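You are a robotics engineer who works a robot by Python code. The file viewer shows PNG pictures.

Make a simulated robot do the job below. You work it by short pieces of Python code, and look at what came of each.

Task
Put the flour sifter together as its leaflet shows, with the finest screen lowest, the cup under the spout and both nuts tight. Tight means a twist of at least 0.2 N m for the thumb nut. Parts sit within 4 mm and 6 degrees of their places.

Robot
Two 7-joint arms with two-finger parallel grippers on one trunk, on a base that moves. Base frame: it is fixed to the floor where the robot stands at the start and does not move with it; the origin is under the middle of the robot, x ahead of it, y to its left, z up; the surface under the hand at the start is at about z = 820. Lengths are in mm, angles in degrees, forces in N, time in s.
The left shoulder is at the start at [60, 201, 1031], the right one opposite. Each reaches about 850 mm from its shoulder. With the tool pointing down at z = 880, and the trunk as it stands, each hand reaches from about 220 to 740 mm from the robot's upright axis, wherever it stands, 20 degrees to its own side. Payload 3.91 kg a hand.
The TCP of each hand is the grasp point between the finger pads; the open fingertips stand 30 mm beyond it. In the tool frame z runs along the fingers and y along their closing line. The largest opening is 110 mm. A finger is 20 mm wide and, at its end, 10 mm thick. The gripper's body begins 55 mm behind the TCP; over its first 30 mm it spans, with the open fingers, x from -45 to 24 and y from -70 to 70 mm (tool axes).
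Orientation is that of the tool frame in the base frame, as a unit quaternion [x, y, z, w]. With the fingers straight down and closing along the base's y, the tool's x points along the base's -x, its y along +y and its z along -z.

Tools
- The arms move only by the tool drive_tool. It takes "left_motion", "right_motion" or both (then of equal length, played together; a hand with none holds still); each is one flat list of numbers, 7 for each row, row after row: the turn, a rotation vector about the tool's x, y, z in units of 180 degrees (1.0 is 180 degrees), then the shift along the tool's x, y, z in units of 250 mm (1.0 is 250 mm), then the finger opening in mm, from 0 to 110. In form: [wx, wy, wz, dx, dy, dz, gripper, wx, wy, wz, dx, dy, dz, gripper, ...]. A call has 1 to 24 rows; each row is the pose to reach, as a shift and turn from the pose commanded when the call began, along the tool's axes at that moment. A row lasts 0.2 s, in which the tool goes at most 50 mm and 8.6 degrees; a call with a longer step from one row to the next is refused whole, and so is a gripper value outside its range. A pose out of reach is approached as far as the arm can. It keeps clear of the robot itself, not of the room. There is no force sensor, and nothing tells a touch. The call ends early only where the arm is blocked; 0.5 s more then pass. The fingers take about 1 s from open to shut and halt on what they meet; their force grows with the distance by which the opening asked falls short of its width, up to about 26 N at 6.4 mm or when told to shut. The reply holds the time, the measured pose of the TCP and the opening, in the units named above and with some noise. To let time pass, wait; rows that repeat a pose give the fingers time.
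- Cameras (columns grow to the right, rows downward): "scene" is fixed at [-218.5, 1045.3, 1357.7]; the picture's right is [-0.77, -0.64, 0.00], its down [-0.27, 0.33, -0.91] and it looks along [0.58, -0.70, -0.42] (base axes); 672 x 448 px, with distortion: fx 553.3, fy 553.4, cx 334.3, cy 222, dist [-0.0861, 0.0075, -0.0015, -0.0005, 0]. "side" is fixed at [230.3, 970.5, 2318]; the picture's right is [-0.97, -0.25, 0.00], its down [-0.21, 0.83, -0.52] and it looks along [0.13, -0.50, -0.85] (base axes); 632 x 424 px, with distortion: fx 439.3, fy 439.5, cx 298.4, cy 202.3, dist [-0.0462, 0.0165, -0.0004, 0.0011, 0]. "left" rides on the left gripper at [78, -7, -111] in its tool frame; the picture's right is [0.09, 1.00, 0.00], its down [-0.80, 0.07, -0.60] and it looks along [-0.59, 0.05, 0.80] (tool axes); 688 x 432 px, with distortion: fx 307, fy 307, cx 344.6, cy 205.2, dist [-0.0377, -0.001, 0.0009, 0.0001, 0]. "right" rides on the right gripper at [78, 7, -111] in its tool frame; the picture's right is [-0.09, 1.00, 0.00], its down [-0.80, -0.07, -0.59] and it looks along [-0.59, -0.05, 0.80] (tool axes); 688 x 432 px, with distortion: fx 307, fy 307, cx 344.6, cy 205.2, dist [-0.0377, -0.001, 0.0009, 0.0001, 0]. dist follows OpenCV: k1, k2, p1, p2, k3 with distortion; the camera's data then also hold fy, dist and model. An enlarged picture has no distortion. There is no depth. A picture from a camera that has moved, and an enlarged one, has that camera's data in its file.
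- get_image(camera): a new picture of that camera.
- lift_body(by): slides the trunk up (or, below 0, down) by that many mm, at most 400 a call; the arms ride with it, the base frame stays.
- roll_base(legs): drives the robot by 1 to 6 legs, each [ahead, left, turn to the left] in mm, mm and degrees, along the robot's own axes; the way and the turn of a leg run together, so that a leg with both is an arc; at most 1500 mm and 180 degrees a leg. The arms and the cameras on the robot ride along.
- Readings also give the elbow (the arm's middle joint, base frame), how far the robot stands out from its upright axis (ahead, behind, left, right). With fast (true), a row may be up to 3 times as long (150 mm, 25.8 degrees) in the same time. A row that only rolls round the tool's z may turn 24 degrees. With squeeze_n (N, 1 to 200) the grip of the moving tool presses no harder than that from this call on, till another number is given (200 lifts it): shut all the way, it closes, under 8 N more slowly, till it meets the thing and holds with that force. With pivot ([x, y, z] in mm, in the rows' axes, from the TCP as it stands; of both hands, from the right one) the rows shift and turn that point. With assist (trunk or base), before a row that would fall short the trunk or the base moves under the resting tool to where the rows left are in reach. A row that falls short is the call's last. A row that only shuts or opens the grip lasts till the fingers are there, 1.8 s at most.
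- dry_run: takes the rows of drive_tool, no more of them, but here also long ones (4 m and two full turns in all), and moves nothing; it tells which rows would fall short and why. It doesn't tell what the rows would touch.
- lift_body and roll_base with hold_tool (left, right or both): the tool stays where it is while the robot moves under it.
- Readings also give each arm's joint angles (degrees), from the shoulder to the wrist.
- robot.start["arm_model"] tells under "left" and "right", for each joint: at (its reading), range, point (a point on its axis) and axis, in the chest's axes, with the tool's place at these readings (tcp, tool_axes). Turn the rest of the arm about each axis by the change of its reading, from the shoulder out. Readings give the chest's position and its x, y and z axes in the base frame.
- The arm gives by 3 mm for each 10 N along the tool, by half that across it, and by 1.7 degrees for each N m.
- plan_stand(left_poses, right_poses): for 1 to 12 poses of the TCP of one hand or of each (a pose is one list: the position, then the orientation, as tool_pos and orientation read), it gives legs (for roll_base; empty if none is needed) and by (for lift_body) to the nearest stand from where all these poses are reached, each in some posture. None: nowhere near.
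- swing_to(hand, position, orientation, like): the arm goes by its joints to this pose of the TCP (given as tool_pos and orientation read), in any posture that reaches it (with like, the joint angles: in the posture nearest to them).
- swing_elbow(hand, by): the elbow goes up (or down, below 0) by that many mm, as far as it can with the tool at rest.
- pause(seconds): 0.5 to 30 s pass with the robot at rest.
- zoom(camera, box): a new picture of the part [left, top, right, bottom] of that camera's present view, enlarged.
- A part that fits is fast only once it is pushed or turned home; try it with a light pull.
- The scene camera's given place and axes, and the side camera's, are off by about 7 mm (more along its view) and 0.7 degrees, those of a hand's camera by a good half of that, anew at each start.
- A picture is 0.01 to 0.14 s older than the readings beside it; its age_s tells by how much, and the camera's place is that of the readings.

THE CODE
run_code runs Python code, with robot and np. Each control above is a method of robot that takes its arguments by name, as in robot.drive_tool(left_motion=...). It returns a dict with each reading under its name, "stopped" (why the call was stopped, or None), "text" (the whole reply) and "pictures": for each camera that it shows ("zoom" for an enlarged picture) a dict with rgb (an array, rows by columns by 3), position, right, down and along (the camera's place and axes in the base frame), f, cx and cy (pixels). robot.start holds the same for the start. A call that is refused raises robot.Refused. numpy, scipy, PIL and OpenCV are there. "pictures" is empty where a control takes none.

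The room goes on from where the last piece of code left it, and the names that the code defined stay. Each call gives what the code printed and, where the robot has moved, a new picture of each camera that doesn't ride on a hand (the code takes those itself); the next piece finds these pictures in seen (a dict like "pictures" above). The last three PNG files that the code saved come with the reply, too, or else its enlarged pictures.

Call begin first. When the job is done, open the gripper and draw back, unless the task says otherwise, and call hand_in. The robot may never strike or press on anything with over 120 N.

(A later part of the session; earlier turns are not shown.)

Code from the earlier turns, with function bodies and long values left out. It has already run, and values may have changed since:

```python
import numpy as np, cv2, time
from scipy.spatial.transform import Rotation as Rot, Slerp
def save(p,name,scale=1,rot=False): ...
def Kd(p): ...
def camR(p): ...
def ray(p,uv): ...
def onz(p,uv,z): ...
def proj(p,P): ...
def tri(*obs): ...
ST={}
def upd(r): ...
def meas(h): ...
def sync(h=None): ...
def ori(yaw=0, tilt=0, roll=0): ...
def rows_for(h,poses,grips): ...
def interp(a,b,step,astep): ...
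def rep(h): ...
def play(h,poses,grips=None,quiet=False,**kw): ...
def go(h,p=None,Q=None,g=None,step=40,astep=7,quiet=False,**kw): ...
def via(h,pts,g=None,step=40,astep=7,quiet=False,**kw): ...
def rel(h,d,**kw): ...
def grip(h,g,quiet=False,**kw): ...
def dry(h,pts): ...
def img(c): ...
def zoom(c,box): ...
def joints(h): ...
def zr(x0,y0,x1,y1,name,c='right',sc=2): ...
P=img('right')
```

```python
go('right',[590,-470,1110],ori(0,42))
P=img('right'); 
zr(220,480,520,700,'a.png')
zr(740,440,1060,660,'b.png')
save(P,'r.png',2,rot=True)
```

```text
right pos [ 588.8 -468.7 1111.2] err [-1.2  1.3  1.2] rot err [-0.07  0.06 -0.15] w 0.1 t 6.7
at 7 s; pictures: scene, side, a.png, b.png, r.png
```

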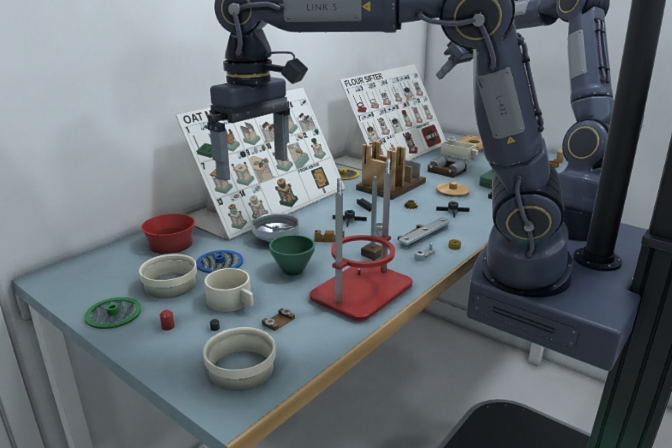

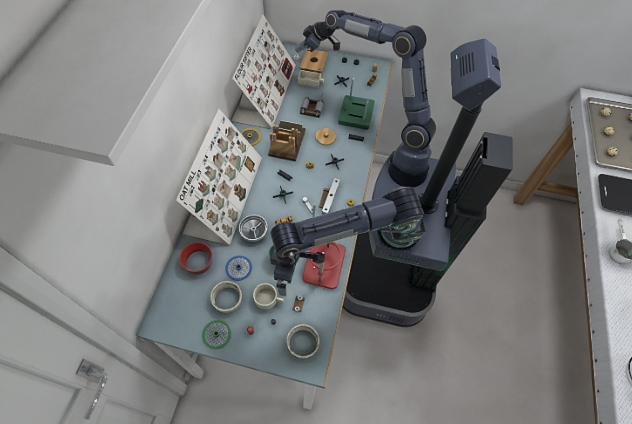

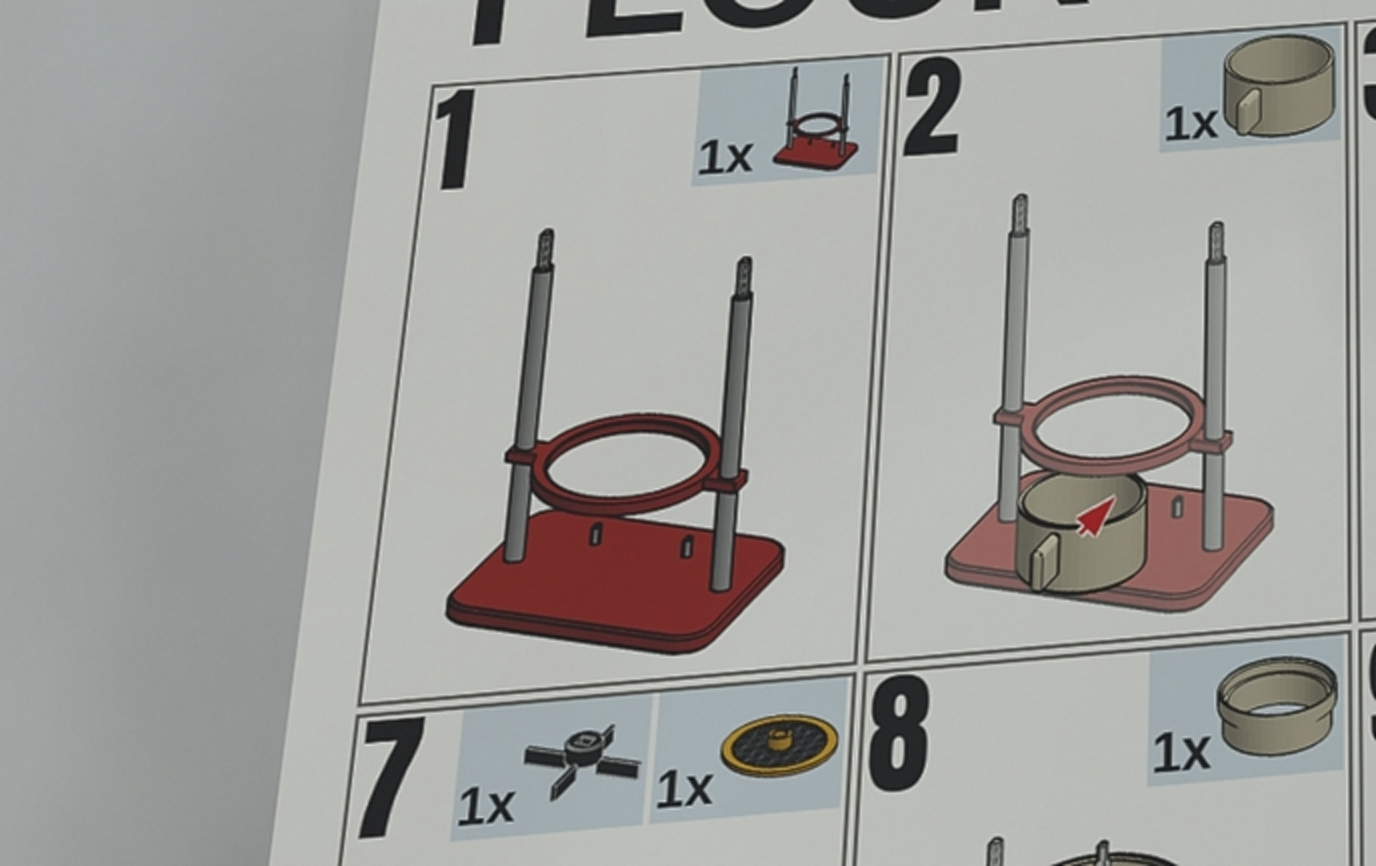

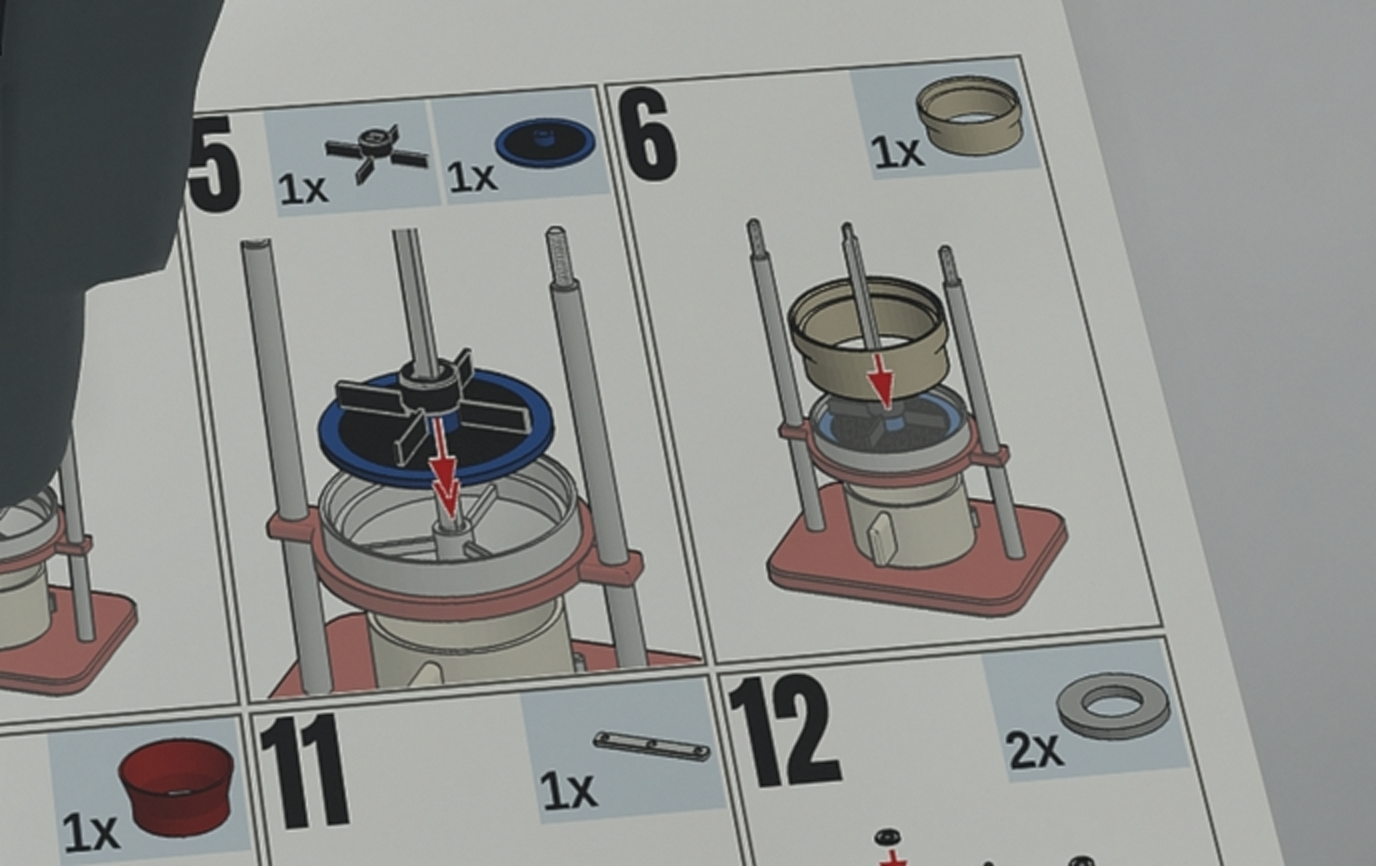

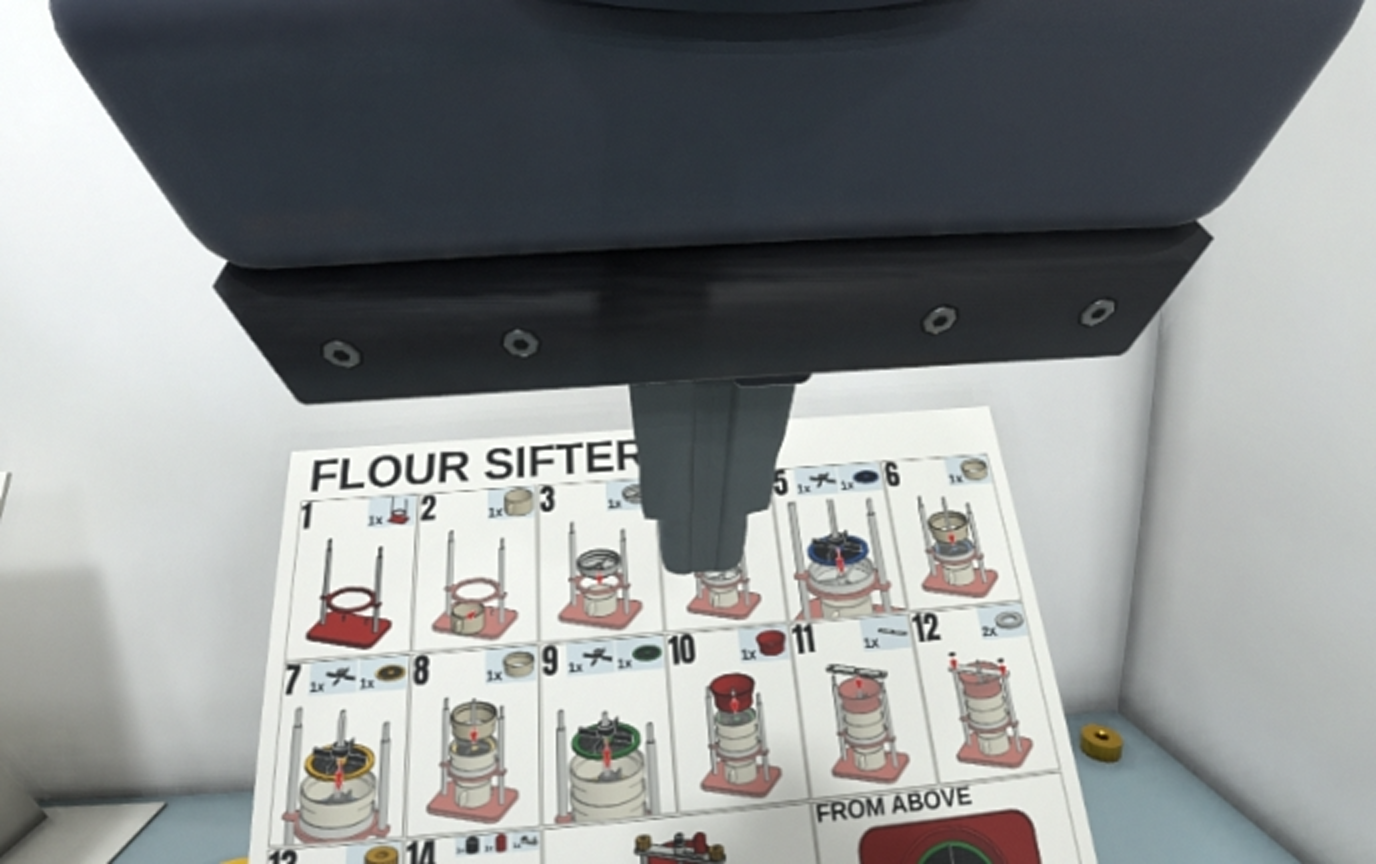

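```python
t0=time.time()
for i in range(5):
    r=robot.get_image(camera='right'); p=r['pictures']['right']
    print(p['position'],np.round(p['along'],4).tolist(),np.round(p['right'],4).tolist(), list(r.keys()))
print(time.time()-t0)
for i in range(5):
    r=upd(robot.pause(seconds=0.5)); print(r['right_tool_pos'],r['right_orientation'],r['left_tool_pos'],r['left_orientation'],r['robot x, y, heading'],r['chest position'])
print(time.time()-t0)
print(r['text'])
import os; print(os.cpu_count())
```

```text
[ 456.4 -460.4 1141.7] [0.9775, -0.0544, -0.2038] [0.0675, 0.996, 0.0579] ['stopped', 'text', 'taken', 'pictures']
[ 456.4 -460.4 1141.7] [0.9775, -0.0544, -0.2038] [0.0675, 0.996, 0.0579] ['stopped', 'text', 'taken', 'pictures']
[ 456.4 -460.4 1141.7] [0.9775, -0.0544, -0.2038] [0.0675, 0.996, 0.0579] ['stopped', 'text', 'taken', 'pictures']
[ 456.4 -460.4 1141.7] [0.9775, -0.0544, -0.2038] [0.0675, 0.996, 0.0579] ['stopped', 'text', 'taken', 'pictures']
[ 456.4 -460.4 1141.7] [0.9775, -0.0544, -0.2038] [0.0675, 0.996, 0.0579] ['stopped', 'text', 'taken', 'pictures']
2.864081621170044
[588.9, -468.6, 1110.9] [0.001, 0.934, 0.0, 0.358] [385.8, 501.6, 1121.3] [0.0, 1.0, -0.001, 0.0] [0.9, -0.1, -0.3] [1.2, 0.8, 1030.0]
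[588.9, -468.6, 1110.9] [0.001, 0.934, 0.0, 0.358] [385.7, 501.6, 1121.3] [0.0, 1.0, -0.001, 0.0] [0.9, -0.1, -0.3] [1.2, 0.8, 1030.0]
[588.9, -468.6, 1110.9] [0.001, 0.934, 0.0, 0.358] [385.7, 501.6, 1121.3] [0.0, 1.0, -0.001, 0.0] [0.9, -0.1, -0.3] [1.2, 0.8, 1030.0]
[588.9, -468.6, 1110.9] [0.001, 0.934, 0.0, 0.358] [385.8, 501.6, 1121.3] [0.0, 1.0, -0.001, 0.0] [0.9, -0.1, -0.3] [1.2, 0.8, 1030.0]
[588.9, -468.6, 1110.9] [0.001, 0.934, 0.0, 0.358] [385.8, 501.6, 1121.3] [0.0, 1.0, -0.001, 0.0] [0.9, -0.1, -0.3] [1.2, 0.8, 1030.0]
4.443908452987671
time_s: 9.2
left_tool_pos: [385.8, 501.6, 1121.3]
left_orientation: [0.0, 1.0, -0.001, 0.0]
left_width: 110.3
left_joint angles: [25.7, 10.7, -4.3, 70.3, -16.5, 88.9, -31.0]
left_elbow: [113.4, 342.6, 1334.5]
right_tool_pos: [588.9, -468.6, 1110.9]
right_orientation: [0.001, 0.934, 0.0, 0.358]
right_width: 0.1
right_joint angles: [14.1, 20.2, -14.0, 71.6, 11.4, 43.4, -37.8]
right_elbow: [172.5, -337.0, 1315.0]
trunk travel left (down, up): [-475.0, 115.0]
robot x, y, heading: [0.9, -0.1, -0.3]
stands out: [617.0, 287.0, 571.0, 525.0]
chest position: [1.2, 0.8, 1030.0]
chest axes: [[1.0, 0.0, -0.0016], [0.0, 1.0, -0.0001], [0.0016, 0.0001, 1.0]]
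2
at 9 s; pictures: scene, side
```

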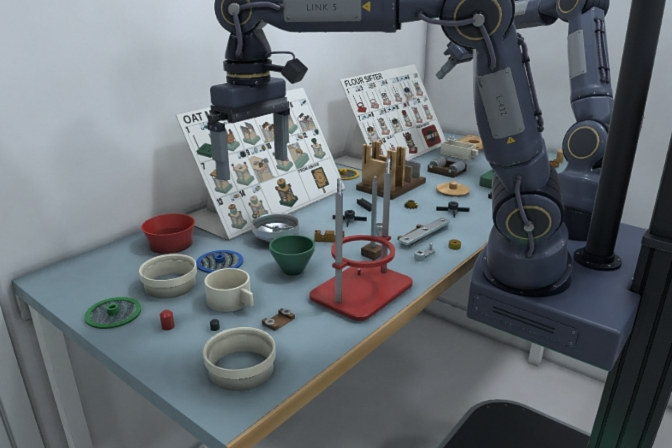

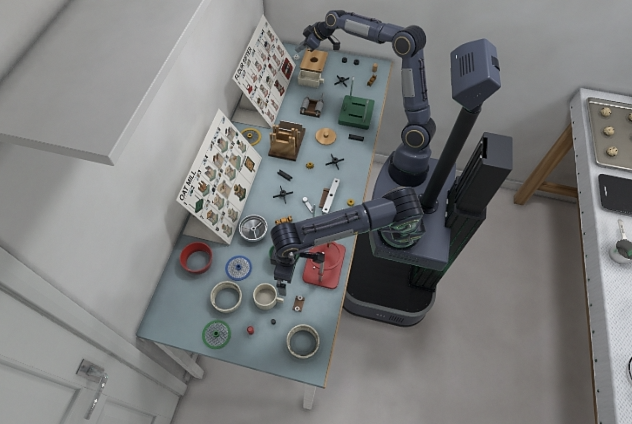

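```python
def rz(a): return Rot.from_euler('z',a,degrees=True)
CAL={'right':[],'left':[]}
def calshot(h):
    upd(robot.pause(seconds=0.5))
    CAL[h].append(zoom(h,[172,0,516,216]))
    CAL[h].append(img(h))
poses=[([590,-470,1110],ori(0,42)),([570,-470,1110],ori(0,45)*rz(45)),([570,-470,1110],ori(0,45)*rz(90)),
       ([570,-470,1110],ori(0,45)*rz(-45)),([570,-470,1110],ori(0,45)*rz(-90)),
       ([600,-340,1110],ori(-35,35)),([600,-570,1110],ori(25,35)),([660,-470,1150],ori(0,15)),([560,-470,1060],ori(0,50))]
dry('right',poses)
```

```text
right hand would fall short: row 8 (row 8: joint 4 at its end (1 is at the shoulder); short by 82.0 mm and 21.0 degrees; another posture of the arm reaches the last pose; with assist the robot looks for a place from which the rows are in reach)
at 9 s; pictures: scene, side
```

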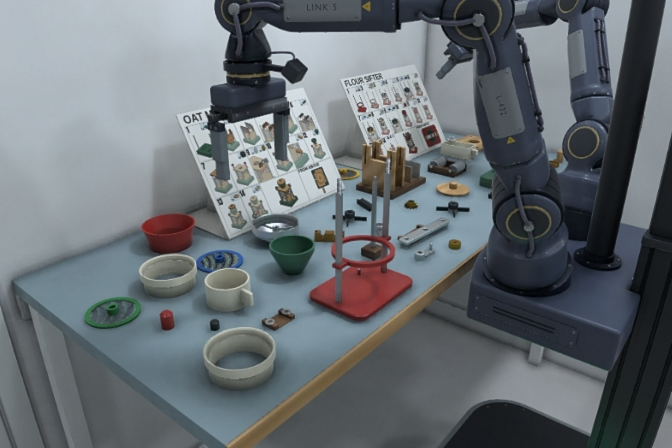

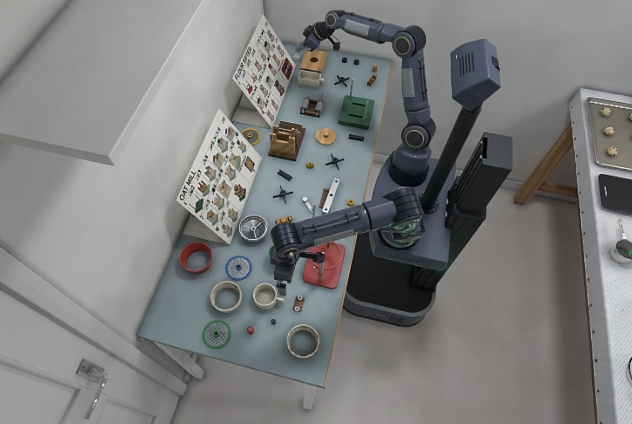

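```python
poses=[([590,-470,1110],ori(0,42)),([570,-470,1110],ori(0,45)*rz(45)),([570,-470,1110],ori(0,45)*rz(90)),
       ([570,-470,1110],ori(0,45)*rz(-45)),([570,-470,1110],ori(0,45)*rz(-90)),
       ([600,-340,1110],ori(-35,35)),([570,-550,1110],ori(22,35)),([580,-470,1070],ori(0,20)),([560,-470,1060],ori(0,50))]
r=dry('right',poses)
if 'every row' in r['text']:
    for p,Q in poses:
        go('right',p,Q); calshot('right')
    m=np.vstack([np.hstack([CAL['right'][2*(3*i+j)]['rgb'][::2,::2] for j in range(3)]) for i in range(3)]); save(m,'a.png')
```

```text
every row is in reach
right pos [ 588.9 -468.6 1110.9] err [-1.1  1.4  0.9] rot err [ 0.04  0.06 -0.11] w 0.1 t 9.5
right pos [ 569.7 -471.7 1111.7] err [-0.3 -1.7  1.7] rot err [-0.08  0.36  0.1 ] w 0.1 t 12.0
right pos [ 569.7 -470.8 1109.6] err [-0.3 -0.8 -0.4] rot err [ 0.09  0.1  -0.22] w 0.1 t 14.4
right pos [ 570.1 -471.2 1109.9] err [ 0.1 -1.2 -0.1] rot err [-0.03  0.2   0.02] w 0.1 t 19.2
right pos [ 569.3 -471.2 1109.4] err [-0.7 -1.2 -0.6] rot err [-0.18  0.1   0.01] w 0.1 t 21.6
right pos [ 599.5 -342.  1110.8] err [-0.5 -2.   0.8] rot err [0.02 0.1  0.21] w 0.1 t 26.5
right pos [ 571.3 -552.1 1109.8] err [ 1.3 -2.1 -0.2] rot err [-0.    0.16 -0.23] w 0.1 t 29.8
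right pos [ 579.9 -469.8 1071.7] err [-0.1  0.2  1.7] rot err [ 0.04  0.08 -0.23] w 0.1 t 31.8
right pos [ 559.2 -469.7 1060.6] err [-0.8  0.3  0.6] rot err [-0.16  0.35 -0.2 ] w 0.1 t 33.7
at 34 s; pictures: scene, side, a.png
```

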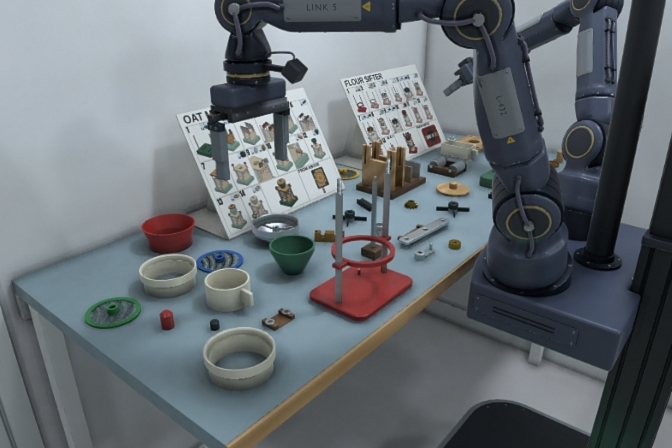

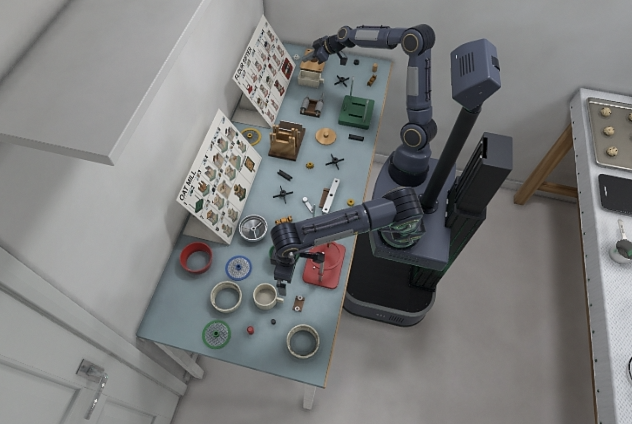

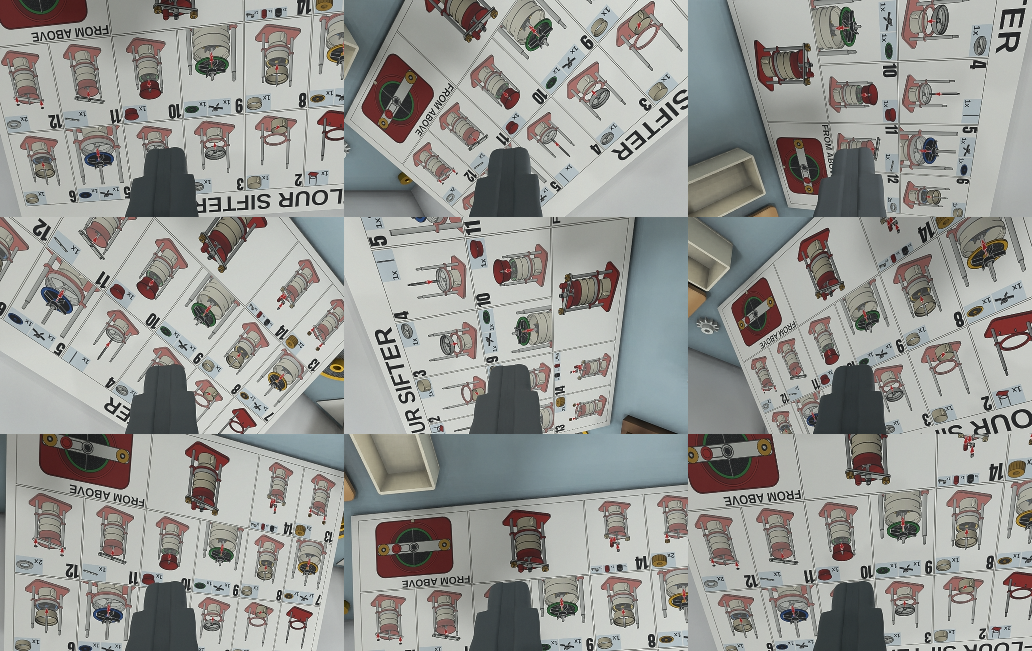

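```python
lib3=r'''
from scipy.optimize import least_squares
def fixcam(p,d):
    q=dict(p);R=camR(p)
    U,_,Vt=np.linalg.svd(R);R=U@Vt
    R2=R@Rot.from_rotvec(np.radians(d[3:6])).as_matrix()
    q['position']=np.array(p['position'],float)+R@np.array(d[:3])
    q['right'],q['down'],q['along']=R2[:,0],R2[:,1],R2[:,2]
    return q
def gray(p): return cv2.cvtColor(np.asarray(p['rgb']).astype(np.uint8),cv2.COLOR_RGB2GRAY)
def pairmatches(pics,masks,nmax=60,thr=1.0):
    sift=cv2.SIFT_create(3000)
    F=[sift.detectAndCompute(gray(p),m) for p,m in zip(pics,masks)]
    bf=cv2.BFMatcher();out=[]
    for i in range(len(pics)):
        for j in range(i+1,len(pics)):
            if F[i][1] is None or F[j][1] is None: continue
            ms=[m for m,n in bf.knnMatch(F[i][1],F[j][1],k=2) if m.distance<0.75*n.distance]
            if len(ms)<20: continue
            a=np.array([F[i][0][m.queryIdx].pt for m in ms])-0.25;b=np.array([F[j][0][m.trainIdx].pt for m in ms])-0.25
            ua=cv2.undistortPoints(a.reshape(-1,1,2),*Kd(pics[i]),P=Kd(pics[i])[0]);ub=cv2.undistortPoints(b.reshape(-1,1,2),*Kd(pics[j]),P=Kd(pics[j])[0])
            H,inl=cv2.findHomography(ua,ub,cv2.RANSAC,thr)
            if H is None or inl.sum()<20: continue
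            k=np.where(inl.ravel())[0];k=np.random.RandomState(0).permutation(k)[:nmax]
            out.append((i,j,a[k],b[k]))
    return out
def onplane(p,uv,n,c):
    o,v=ray(p,uv);return o+v*((c-o@n)/(v@n))[:,None]
'''
open('lib3.py','w').write(lib3); exec(lib3)
pics=CAL['right'][::2]
print([(p['f'],p['cx'],p['cy']) for p in pics[:2]])
mask=np.full((432,688),255,np.uint8); mask[280:,215:420]=0
MR=pairmatches(pics,[mask]*len(pics)); print(len(MR))
def mkres(pics,M,n0,c0):
    def res(x,full=False):
        cs=[fixcam(p,x[:6]) for p in pics]
        n=Rot.from_rotvec([0,x[6],x[7]]).apply(n0); c=n@c0+x[8]
        out=[]
        for i,j,a,b in M:
            out.append((onplane(cs[i],a,n,c)-onplane(cs[j],b,n,c)))
        if full: return out,n,c
        return np.concatenate([o.ravel() for o in out])
    return res
res=mkres(pics,MR,np.array([-.84,0,.54]),np.array([770,-490,930.]))
s=least_squares(res,np.zeros(9),loss='soft_l1',f_scale=0.3)
print(s.x, np.sqrt(np.mean(res(s.x)**2)))
out,n,c=res(s.x,True); print(n,c)
for (i,j,a,b),o in zip(MR,out): print(i,j,len(a),o.mean(0),o.std(0))
```

```text
[(594.0, 345.3, 411.5), (594.0, 345.3, 411.5)]
36
[-0.51  5.11 -4.95  0.28  0.37  0.27 -0.05  0.01 38.32] 1.0099514962314649
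[-0.87 -0.01  0.5 ] -163.85464963356247
0 1 60 [0.38 1.64 0.69] [0.13 0.27 0.22]
0 2 60 [-0.17  0.63 -0.28] [0.17 0.31 0.29]
0 3 60 [0.02 0.82 0.04] [0.1  0.41 0.18]
0 4 60 [0.09 2.02 0.19] [0.33 0.79 0.59]
0 5 60 [-0.84  2.17 -1.43] [0.15 0.39 0.27]
0 6 60 [-0.34  2.77 -0.55] [0.1  0.47 0.18]
0 7 60 [0.15 1.17 0.28] [0.33 0.32 0.58]
0 8 60 [-0.77  1.69 -1.32] [0.19 0.46 0.34]
1 2 60 [-0.55 -1.15 -0.98] [0.11 0.13 0.19]
1 3 60 [-0.35 -1.08 -0.64] [0.14 0.26 0.24]
1 4 60 [-0.36 -0.1  -0.63] [0.22 0.44 0.39]
1 5 60 [-1.1   0.05 -1.92] [0.15 0.28 0.26]
1 6 60 [-0.71  1.05 -1.22] [0.11 0.28 0.18]
1 7 60 [ 0.09 -0.52  0.15] [0.33 0.33 0.58]
1 8 60 [-1.16  0.07 -2.03] [0.1  0.21 0.17]
2 3 60 [0.21 0.04 0.36] [0.23 0.23 0.4 ]
2 4 60 [0.08 0.88 0.16] [0.19 0.38 0.34]
2 5 51 [-0.48  1.05 -0.82] [0.2  0.34 0.35]
2 6 60 [-0.1   2.04 -0.14] [0.17 0.34 0.3 ]
2 7 52 [0.59 0.17 1.04] [0.36 0.33 0.63]
2 8 60 [-0.6   1.08 -1.03] [0.11 0.36 0.19]
3 4 60 [-0.18  0.88 -0.3 ] [0.14 0.46 0.23]
3 5 60 [-0.87  1.12 -1.51] [0.14 0.25 0.24]
3 6 60 [-0.42  1.94 -0.71] [0.14 0.21 0.25]
3 7 60 [-0.04  0.19 -0.07] [0.27 0.22 0.47]
3 8 60 [-0.79  0.93 -1.37] [0.18 0.29 0.31]
4 5 60 [-0.91 -0.13 -1.59] [0.37 0.71 0.66]
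4 6 60 [-0.21  0.91 -0.36] [0.12 0.59 0.21]
4 7 60 [ 0.23 -0.95  0.39] [0.12 0.51 0.21]
4 8 60 [-0.72 -0.08 -1.26] [0.15 0.57 0.27]
5 6 60 [0.5  0.89 0.89] [0.11 0.19 0.19]
5 7 60 [ 0.87 -0.93  1.51] [0.2  0.39 0.36]
5 8 60 [ 0.06 -0.08  0.11] [0.16 0.14 0.28]
6 7 60 [ 0.58 -1.66  0.99] [0.32 0.24 0.57]
6 8 60 [-0.45 -1.08 -0.8 ] [0.1  0.3  0.17]
7 8 60 [-1.09  0.65 -1.89] [0.37 0.38 0.65]
at 34 s; pictures: none, as the robot has not moved
```

```python
def solve2(pics,M,n0,c0,x0,sp=0.5,sr=0.1,intr=True):
    N=len(pics)
    def cams(x):
        cs=[]
        for k,p in enumerate(pics):
            q=fixcam(p,x[:6]+x[12+6*k:18+6*k])
            z=p['f']/307.
            if intr:
                q['f']=p['f']*(1+x[9]/100);q['fy']=q['f'];q['cx']=p['cx']+x[10]*z;q['cy']=p['cy']+x[11]*z
            cs.append(q)
        return cs
    def res(x,full=False):
        cs=cams(x)
        n=Rot.from_rotvec([0,x[6],x[7]]).apply(n0); c=n@c0+x[8]
        out=np.concatenate([(proj(cs[j],onplane(cs[i],a[:25],n,c))-b[:25]).ravel() for i,j,a,b in M])
        if full: return out
        pr=(x[12:].reshape(N,6)/[sp,sp,sp,sr,sr,sr]).ravel()
        return np.r_[out/0.4,pr,x[9:12]*0.01]
    s=least_squares(res,np.r_[x0,np.zeros(3+6*N)])
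    print('rms px',np.sqrt(np.mean(res(s.x,True)**2)));print(s.x[:12]);print(s.x[12:].reshape(N,6))
    cov=np.linalg.pinv(s.jac.T@s.jac);print('sd',np.sqrt(np.diag(cov))[:12])
    return s.x
x1=solve2(pics,MR,np.array([-.84,0,.54]),np.array([770,-490,930.]),s.x,intr=True)
x2=solve2(pics,MR,np.array([-.84,0,.54]),np.array([770,-490,930.]),s.x,intr=False)
```

```text
rms px 0.29494799099166064
[ 4.04  3.87 -5.76  0.1  -0.29 -0.06 -0.05 -0.   38.91 -0.16 -0.29 -0.57]
[[-0.89 -0.26  1.06 -0.06 -0.08  0.03]
 [ 0.69  0.43 -0.55 -0.02  0.06  0.02]
 [ 0.11  0.65 -0.55 -0.01 -0.03 -0.03]
 [-0.51 -0.08  0.36 -0.03 -0.03  0.01]
 [-0.15  0.73 -0.68 -0.02 -0.01 -0.05]
 [ 0.18 -1.02  0.29  0.11 -0.   -0.05]
 [ 1.29  0.03  0.2   0.04  0.04  0.08]
 [-1.    0.34  0.67 -0.03  0.07 -0.  ]
 [ 0.27 -0.83 -0.81  0.01 -0.01 -0.01]]
sd [0.33 0.8  1.83 0.07 0.09 0.11 0.   0.   0.92 0.13 0.13 0.3 ]
rms px 0.29603532554915263
[ 4.16  4.45 -7.33  0.01 -0.25 -0.07 -0.05 -0.   39.47 -0.    0.    0.  ]
[[-0.86 -0.24  1.08 -0.07 -0.08  0.03]
 [ 0.63  0.51 -0.54 -0.01  0.08  0.03]
 [-0.    0.58 -0.6  -0.03 -0.01 -0.01]
 [-0.47 -0.2   0.27 -0.06 -0.04  0.  ]
 [-0.17  0.69 -0.75 -0.03 -0.01 -0.05]
 [ 0.22 -0.92  0.26  0.12 -0.03 -0.08]
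 [ 1.36  0.13  0.23  0.07  0.05  0.09]
 [-0.98  0.26  0.75  0.    0.06 -0.01]
 [ 0.27 -0.81 -0.69  0.   -0.01 -0.01]]
sd [  0.33   0.75   1.6    0.05   0.08   0.1    0.     0.     0.87 100.   100.   100.  ]
at 34 s; pictures: none, as the robot has not moved
```

```python
go('right',[500,-470,1130],ori(0,0))
FING={'right':[],'left':[]}
for w in [110,70,30,0]:
    grip('right',w,quiet=True); upd(robot.pause(seconds=0.5))
    z=zoom('right',[172,70,516,286]); FING['right'].append((ST['right_width'],z,meas('right')))
    print(ST['right_width'])
save(FING['right'][0][1],'a.png',2); save(FING['right'][2][1],'b.png',2)
save(img('right'),'c.png',2)
```

```text
right pos [ 498.3 -470.7 1131.6] err [-1.7 -0.7  1.6] rot err [0.   0.11 0.23] w 0.1 t 36.2
109.8
70.0
30.2
0.1
at 42 s; pictures: scene, side, a.png, b.png, c.png
```

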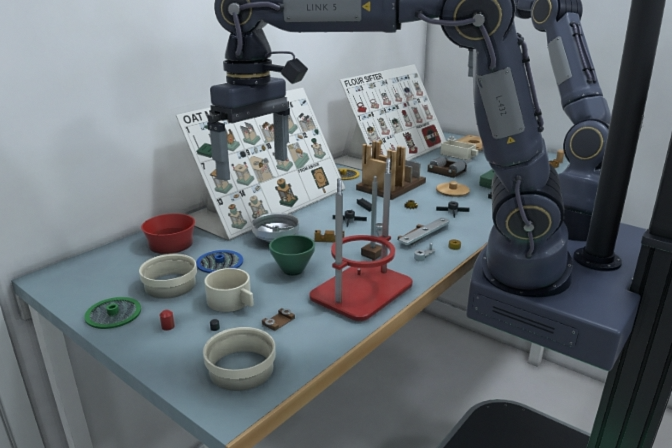

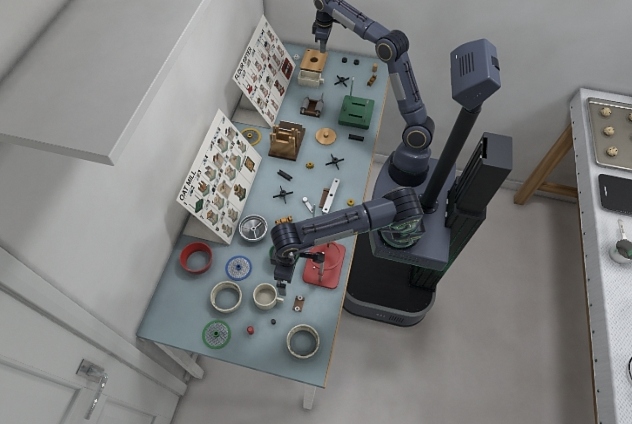

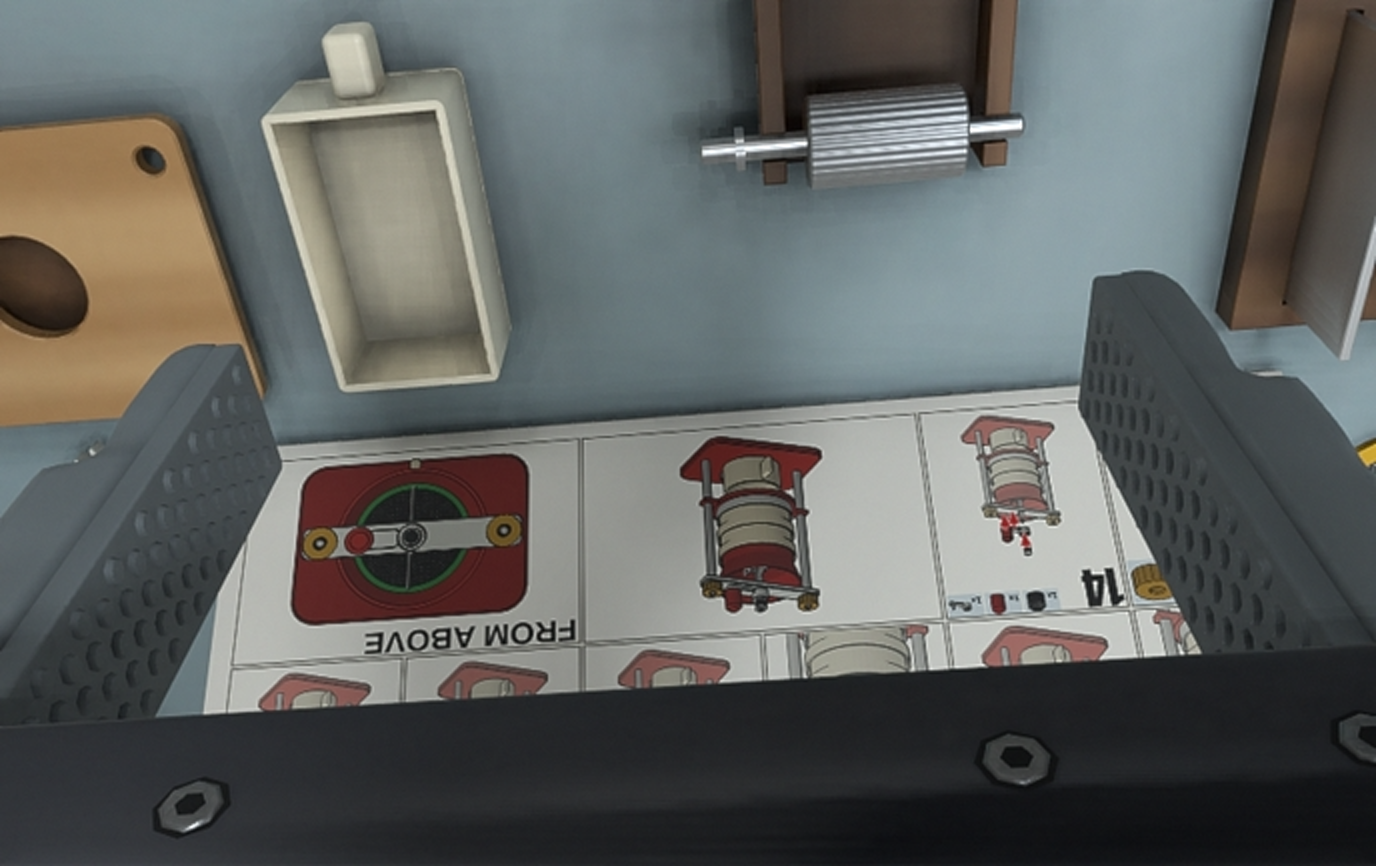

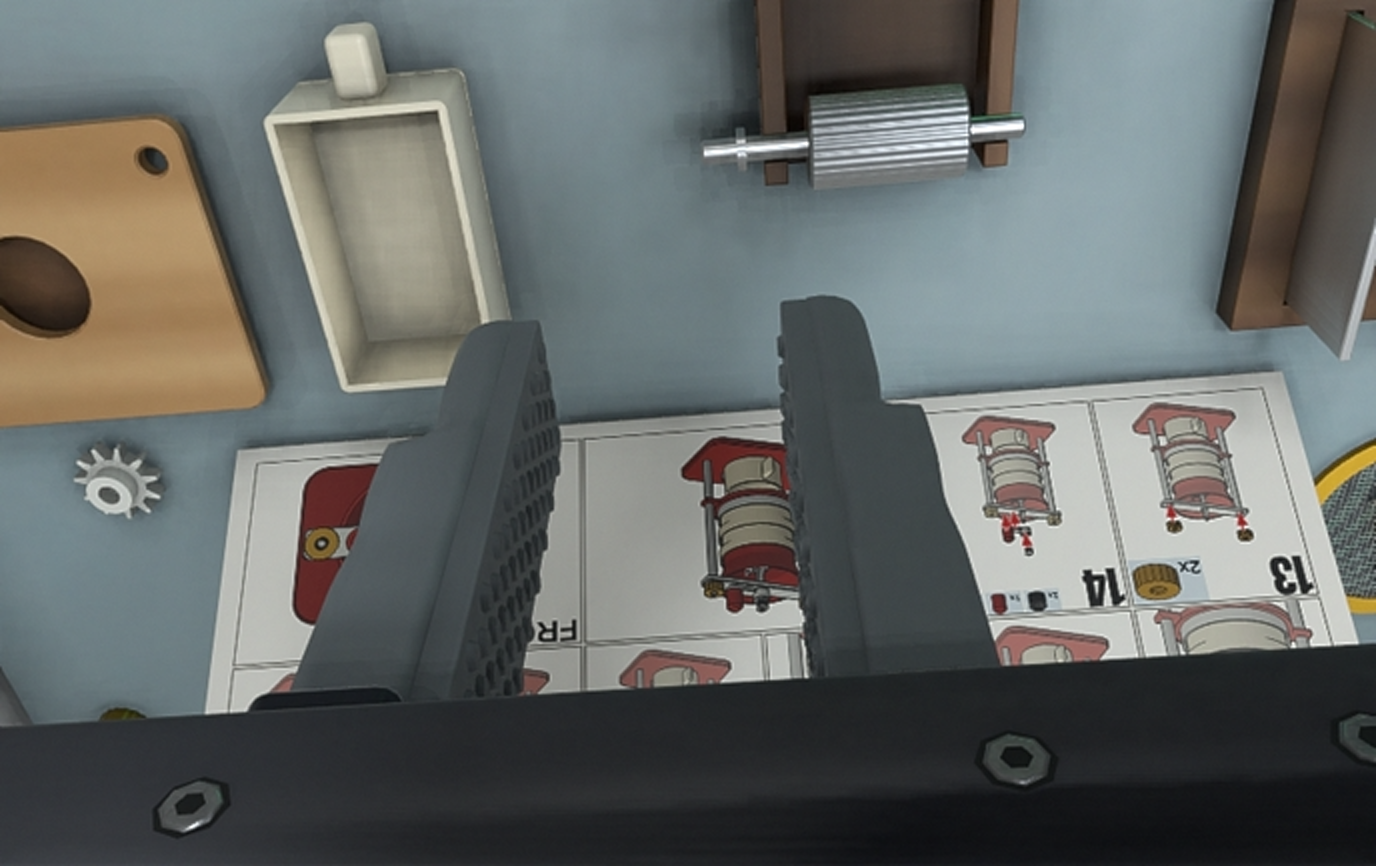

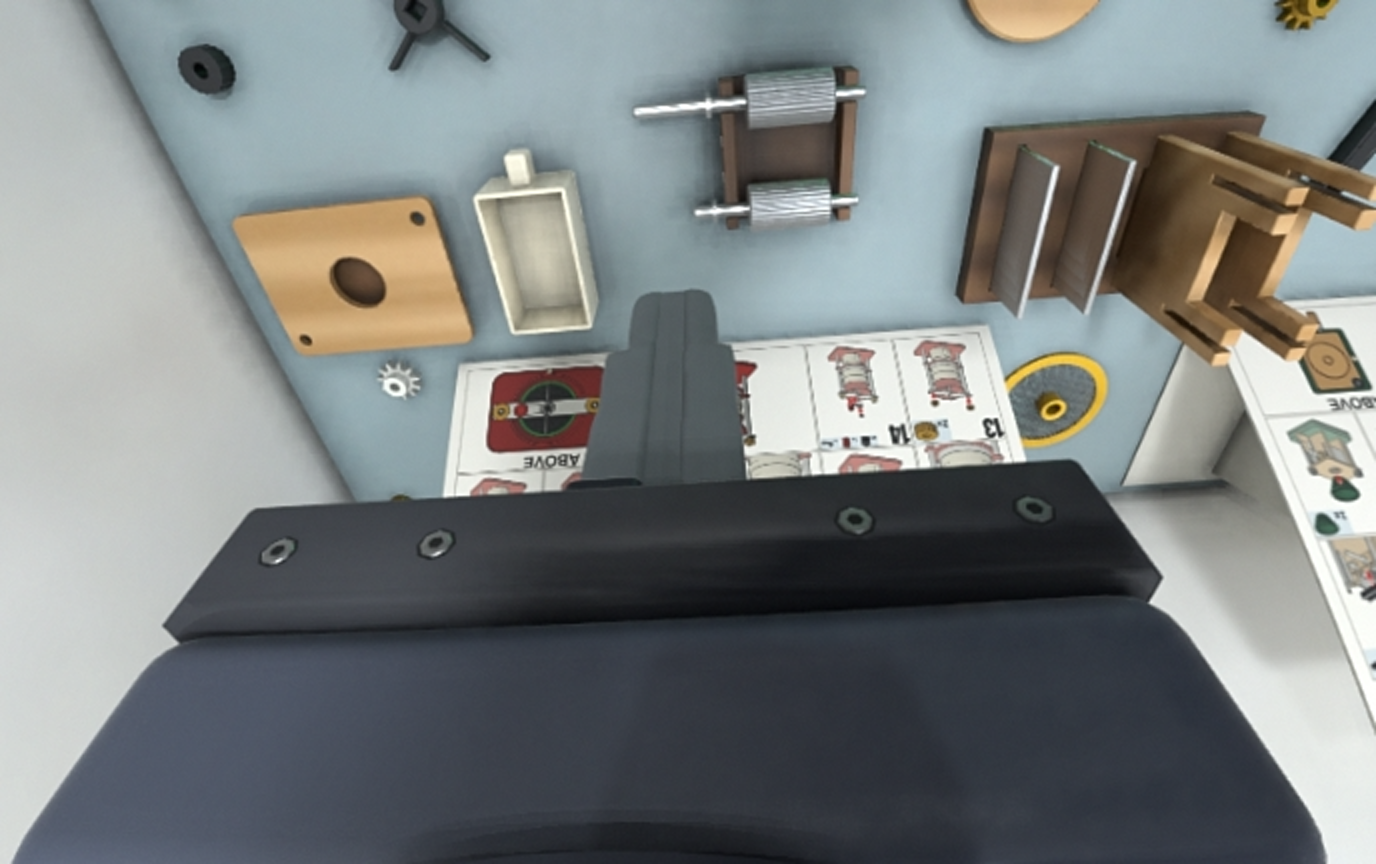

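```python
def intool(p,pose):
    t,Q=pose;q=dict(p);Qi=Q.inv()
    q['position']=Qi.apply(np.array(p['position'])-t)
    for k in('right','down','along'): q[k]=Qi.apply(p[k])
    return q
def h2(uv,s=2): return (np.array(uv,float)+0.5)/s-0.5
for d in [np.zeros(6),x1[:6],x2[:6]]:
    w,z,pose=FING['right'][0]; c=intool(fixcam(z,d),pose); print('cam',c['position'],c['along'])
    def ony(c,uv,y):
        o,v=ray(c,h2(uv));return o+v*(y-o[1])/v[1]
    print(ony(c,(241,346),-w/2),ony(c,(1097,277),w/2),ony(c,(281,460),-w/2),ony(c,(1079,410),w/2))
    print(onz(c,h2((241,346)),30),onz(c,h2((1097,277)),30),onz(c,h2((281,460)),30),onz(c,h2((1079,410)),30))
    w,z,pose=FING['right'][2]; c=intool(fixcam(z,d),pose)
    print(onz(c,h2((538,321)),30),onz(c,h2((781,302)),30))
```

```text
cam [  77.2     7.77 -111.46] [-0.59 -0.05  0.8 ]
[ 12.39 -54.9   24.78] [ 7.19 54.9  36.18] [ -4.81 -54.9   25.04] [-13.38  54.9   36.95]
[  9.9 -57.3  30. ] [10.13 52.93 30.  ] [ -7.79 -57.18  30.  ] [-9.14 52.69 30.  ]
[  9.82 -18.17  30.  ] [ 9.8  12.92 30.  ]
cam [  77.16   11.84 -118.38] [-0.59 -0.06  0.8 ]
[  9.41 -54.9   24.83] [12.27 54.9  19.21] [ -8.64 -54.9   25.06] [-6.94 54.9  20.11]
[  6.96 -57.31  30.  ] [ 7.18 58.28 30.  ] [-11.59 -57.2   30.  ] [-12.95  57.98  30.  ]
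[  6.88 -16.17  30.  ] [ 6.86 16.44 30.  ]
cam [  77.62   11.99 -119.98] [-0.59 -0.06  0.8 ]
[  9.37 -54.9   23.64] [12.89 54.9  16.76] [ -8.75 -54.9   23.86] [-6.2  54.9  17.59]
[  6.34 -57.86  30.  ] [ 6.62 59.05 30.  ] [-12.44 -57.75  30.  ] [-13.77  58.77  30.  ]
[  6.29 -16.25  30.  ] [ 6.28 16.73 30.  ]
at 42 s; pictures: none, as the robot has not moved
```

```python
def zat(h,P,fac=6,d=None):
    # zoom centred on world point P
    c=img(h) if d is None else d
    uv=proj(c,P);W,H=c['rgb'].shape[1],c['rgb'].shape[0]
    w,hh=W/fac/2,H/fac/2
    u=np.clip(uv[0],w,W-w);v=np.clip(uv[1],hh,H-hh)
    return zoom(h,[u-w,v-hh,u+w,v+hh])
def fingershots(h):
    out=[]
    for w in [110,50]:
        grip(h,w,quiet=True); upd(robot.pause(seconds=0.5)); t,Q=meas(h); c=img(h)
        for sgn in(-1,1):
            z=zat(h,t+Q.apply([0,sgn*w/2,28]),6,c); out.append((sgn,ST[h+'_width'],z,(t,Q)))
    return out
FR=fingershots('right')
def gam(a,g=0.6): return (255*(np.asarray(a)/255.)**g).astype(np.uint8)
m=np.vstack([np.hstack([gam(FR[2*i+j][2]['rgb']) for j in range(2)]) for i in range(2)]); save(m,'a.png')
print([f[1] for f in FR])
```

```text
[109.9, 109.9, 50.5, 50.5]
at 46 s; pictures: scene, side, a.png
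```

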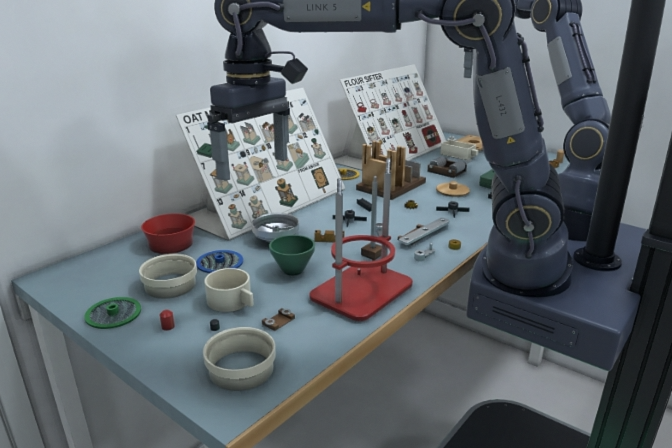

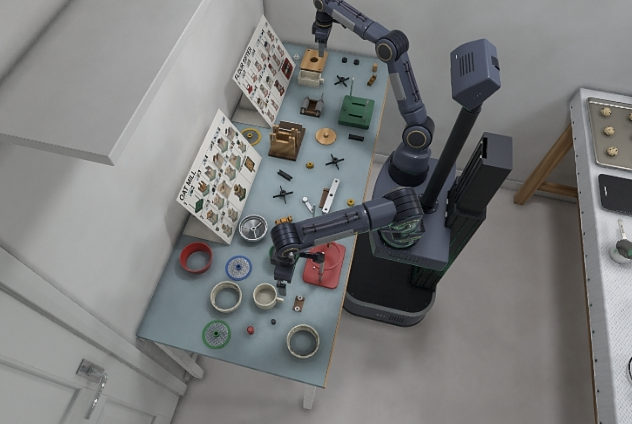

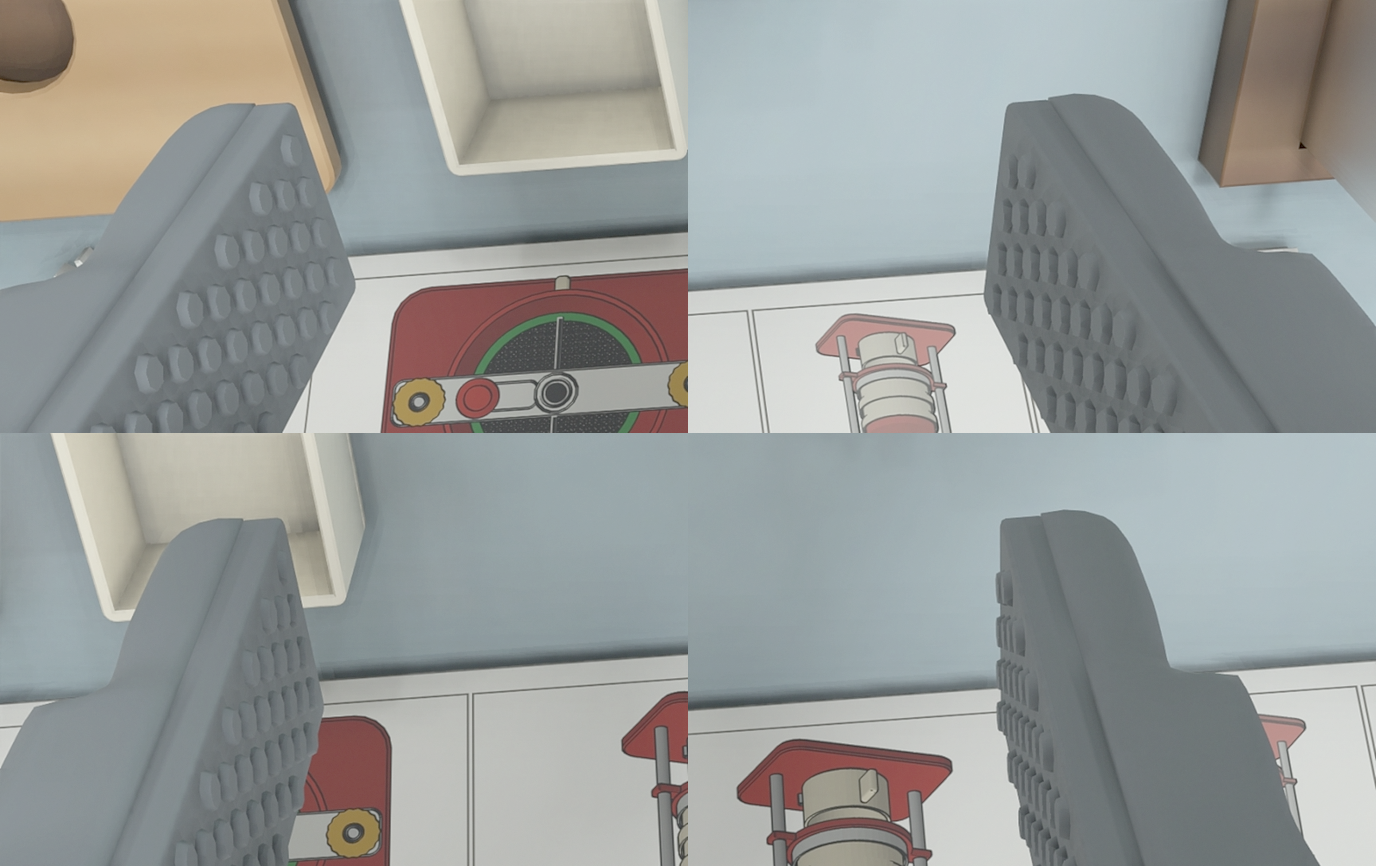

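```python
def solve3(pics,M,n0,c0,x0,F,seam,near,far,sp=0.8,sr=0.07):
    N=len(pics)
    def res(x,full=False):
        cs=[fixcam(p,x[:6]+x[16+6*k:22+6*k]) for k,p in enumerate(pics)]
        n=Rot.from_rotvec([0,x[6],x[7]]).apply(n0); c=n@c0+x[8]
        out=np.concatenate([(proj(cs[j],onplane(cs[i],a[:20],n,c))-b[:20]).ravel() for i,j,a,b in M])
        xn,e,zt,xs,es,zs,_=x[9:16]
        fo=[]
        for k,(sg,w,z,pose) in enumerate(F):
            c=intool(fixcam(z,x[:6]),pose)
            fo+=list(proj(c,[xs,sg*(w/2+es),zs])-seam[k])+list(proj(c,[xn,sg*(w/2+e),zt])-near[k])
            if k<len(far): fo+=list(proj(c,[-xn,sg*(w/2+e),zt])-far[k])
        fo=np.array(fo)
        if full: return out,fo
        pr=(x[16:].reshape(N,6)/[sp,sp,sp,sr,sr,sr]).ravel()
        return np.r_[out/0.8,fo/1.5,pr,x[:3]/4,x[3:6]/0.35,(zt-29.7)/0.7,(xs-xn)/0.4,(zs-zt)/0.4,x[15]]
    s=least_squares(res,np.r_[x0[:9],9,.5,30,9,4,30,0,np.zeros(6*N)])
    o,fo=res(s.x,True)
    print('rms px',np.sqrt(np.mean(o**2)),'fingers',fo);print(s.x[:16]);print(s.x[16:].reshape(N,6))
    cov=np.linalg.pinv(s.jac.T@s.jac);print('sd',np.sqrt(np.diag(cov))[:16])
    return s.x
seamR=[(254,104),(360,99),(243,86),(353,82)];nearR=[(294,102),(319,103),(285,84),(313,86)];farR=[(356,287),(296,302)]
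xR=solve3(pics,MR,np.array([-.84,0,.54]),np.array([770,-490,930.]),x2,FR,seamR,nearR,farR)
```

```text
rms px 0.29660800881191024 fingers [-2.16 -6.9  -3.81 -6.88  0.03  0.36 -2.07 -8.5  -2.18 -8.15 -3.7  -0.96  4.09  7.36  1.5   7.41  3.9   7.73  3.41  7.92]
[ 3.41  1.58 -2.14 -0.02 -0.17 -0.27 -0.05 -0.   37.71 10.09  0.63 29.21 10.21  4.04 29.17 -0.  ]
[[-0.81 -0.21  0.82 -0.02 -0.05  0.04]
 [ 0.83  0.51 -0.46 -0.01  0.06  0.02]
 [ 0.15  0.86 -0.29 -0.03  0.01  0.01]
 [-0.06 -0.42 -0.02 -0.    0.    0.01]
 [ 0.56  0.46 -0.9   0.01  0.04 -0.02]
 [ 0.39 -1.27  0.53  0.03  0.   -0.02]
 [ 1.44  0.23  0.28  0.03  0.03  0.06]
 [-0.58  1.55  1.05 -0.06 -0.02 -0.02]
 [ 0.19 -0.78 -1.09  0.02  0.02  0.  ]]
sd [0.18 0.42 0.7  0.05 0.06 0.04 0.   0.   1.08 0.07 0.14 0.64 0.18 0.15 0.72 1.  ]
at 46 s; pictures: none, as the robot has not moved
```

```python
for sg,w,z,pose in FR:
    c=intool(z,pose); print(w,c['position'],np.round(c['along'],4).tolist(),np.round(c['right'],4).tolist(),z['f'],z['cx'],z['cy'])
for w,z,pose in FING['right']:
    c=intool(z,pose); print(w,c['position'],np.round(c['along'],4).tolist(),np.round(c['right'],4).tolist())
for k,(sg,w,z,pose) in enumerate(FR):
    c=intool(fixcam(z,xR[:6]),pose); print(onz(c,seamR[k],29.2),onz(c,nearR[k],29.2))
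```

```text
109.9 [  77.51    7.13 -111.76] [-0.592, -0.0506, 0.8043] [-0.0885, 0.9961, -0.0026] 1802.7 967.8 402.7
109.9 [  77.51    7.13 -111.76] [-0.592, -0.0506, 0.8043] [-0.0885, 0.9961, -0.0026] 1799.9 -284.5 503.0
50.5 [  78.75    6.98 -111.4 ] [-0.5917, -0.0519, 0.8044] [-0.0874, 0.9962, -0.0] 1831.5 629.9 416.1
50.5 [  78.75    6.98 -111.4 ] [-0.5917, -0.0519, 0.8044] [-0.0874, 0.9962, -0.0] 1824.1 57.1 463.3
109.8 [  77.2     7.77 -111.46] [-0.5928, -0.0526, 0.8035] [-0.0861, 0.9963, 0.0018]
70.0 [  77.2     7.77 -111.46] [-0.592, -0.0527, 0.8041] [-0.0862, 0.9963, 0.002]
30.2 [  76.44    7.29 -110.62] [-0.5926, -0.0513, 0.8038] [-0.0856, 0.9964, 0.0005]
0.1 [  76.34    6.79 -111.12] [-0.592, -0.051, 0.8042] [-0.0864, 0.9963, -0.0003]
[  9.52 -59.03  29.2 ] [  9.41 -55.45  29.2 ]
[ 9.4  59.27 29.2 ] [ 9.33 55.84 29.2 ]
[ 10.91 -29.51  29.2 ] [ 10.8  -25.87  29.2 ]
[10.93 28.96 29.2 ] [10.85 25.59 29.2 ]
at 46 s; pictures: none, as the robot has not moved
```

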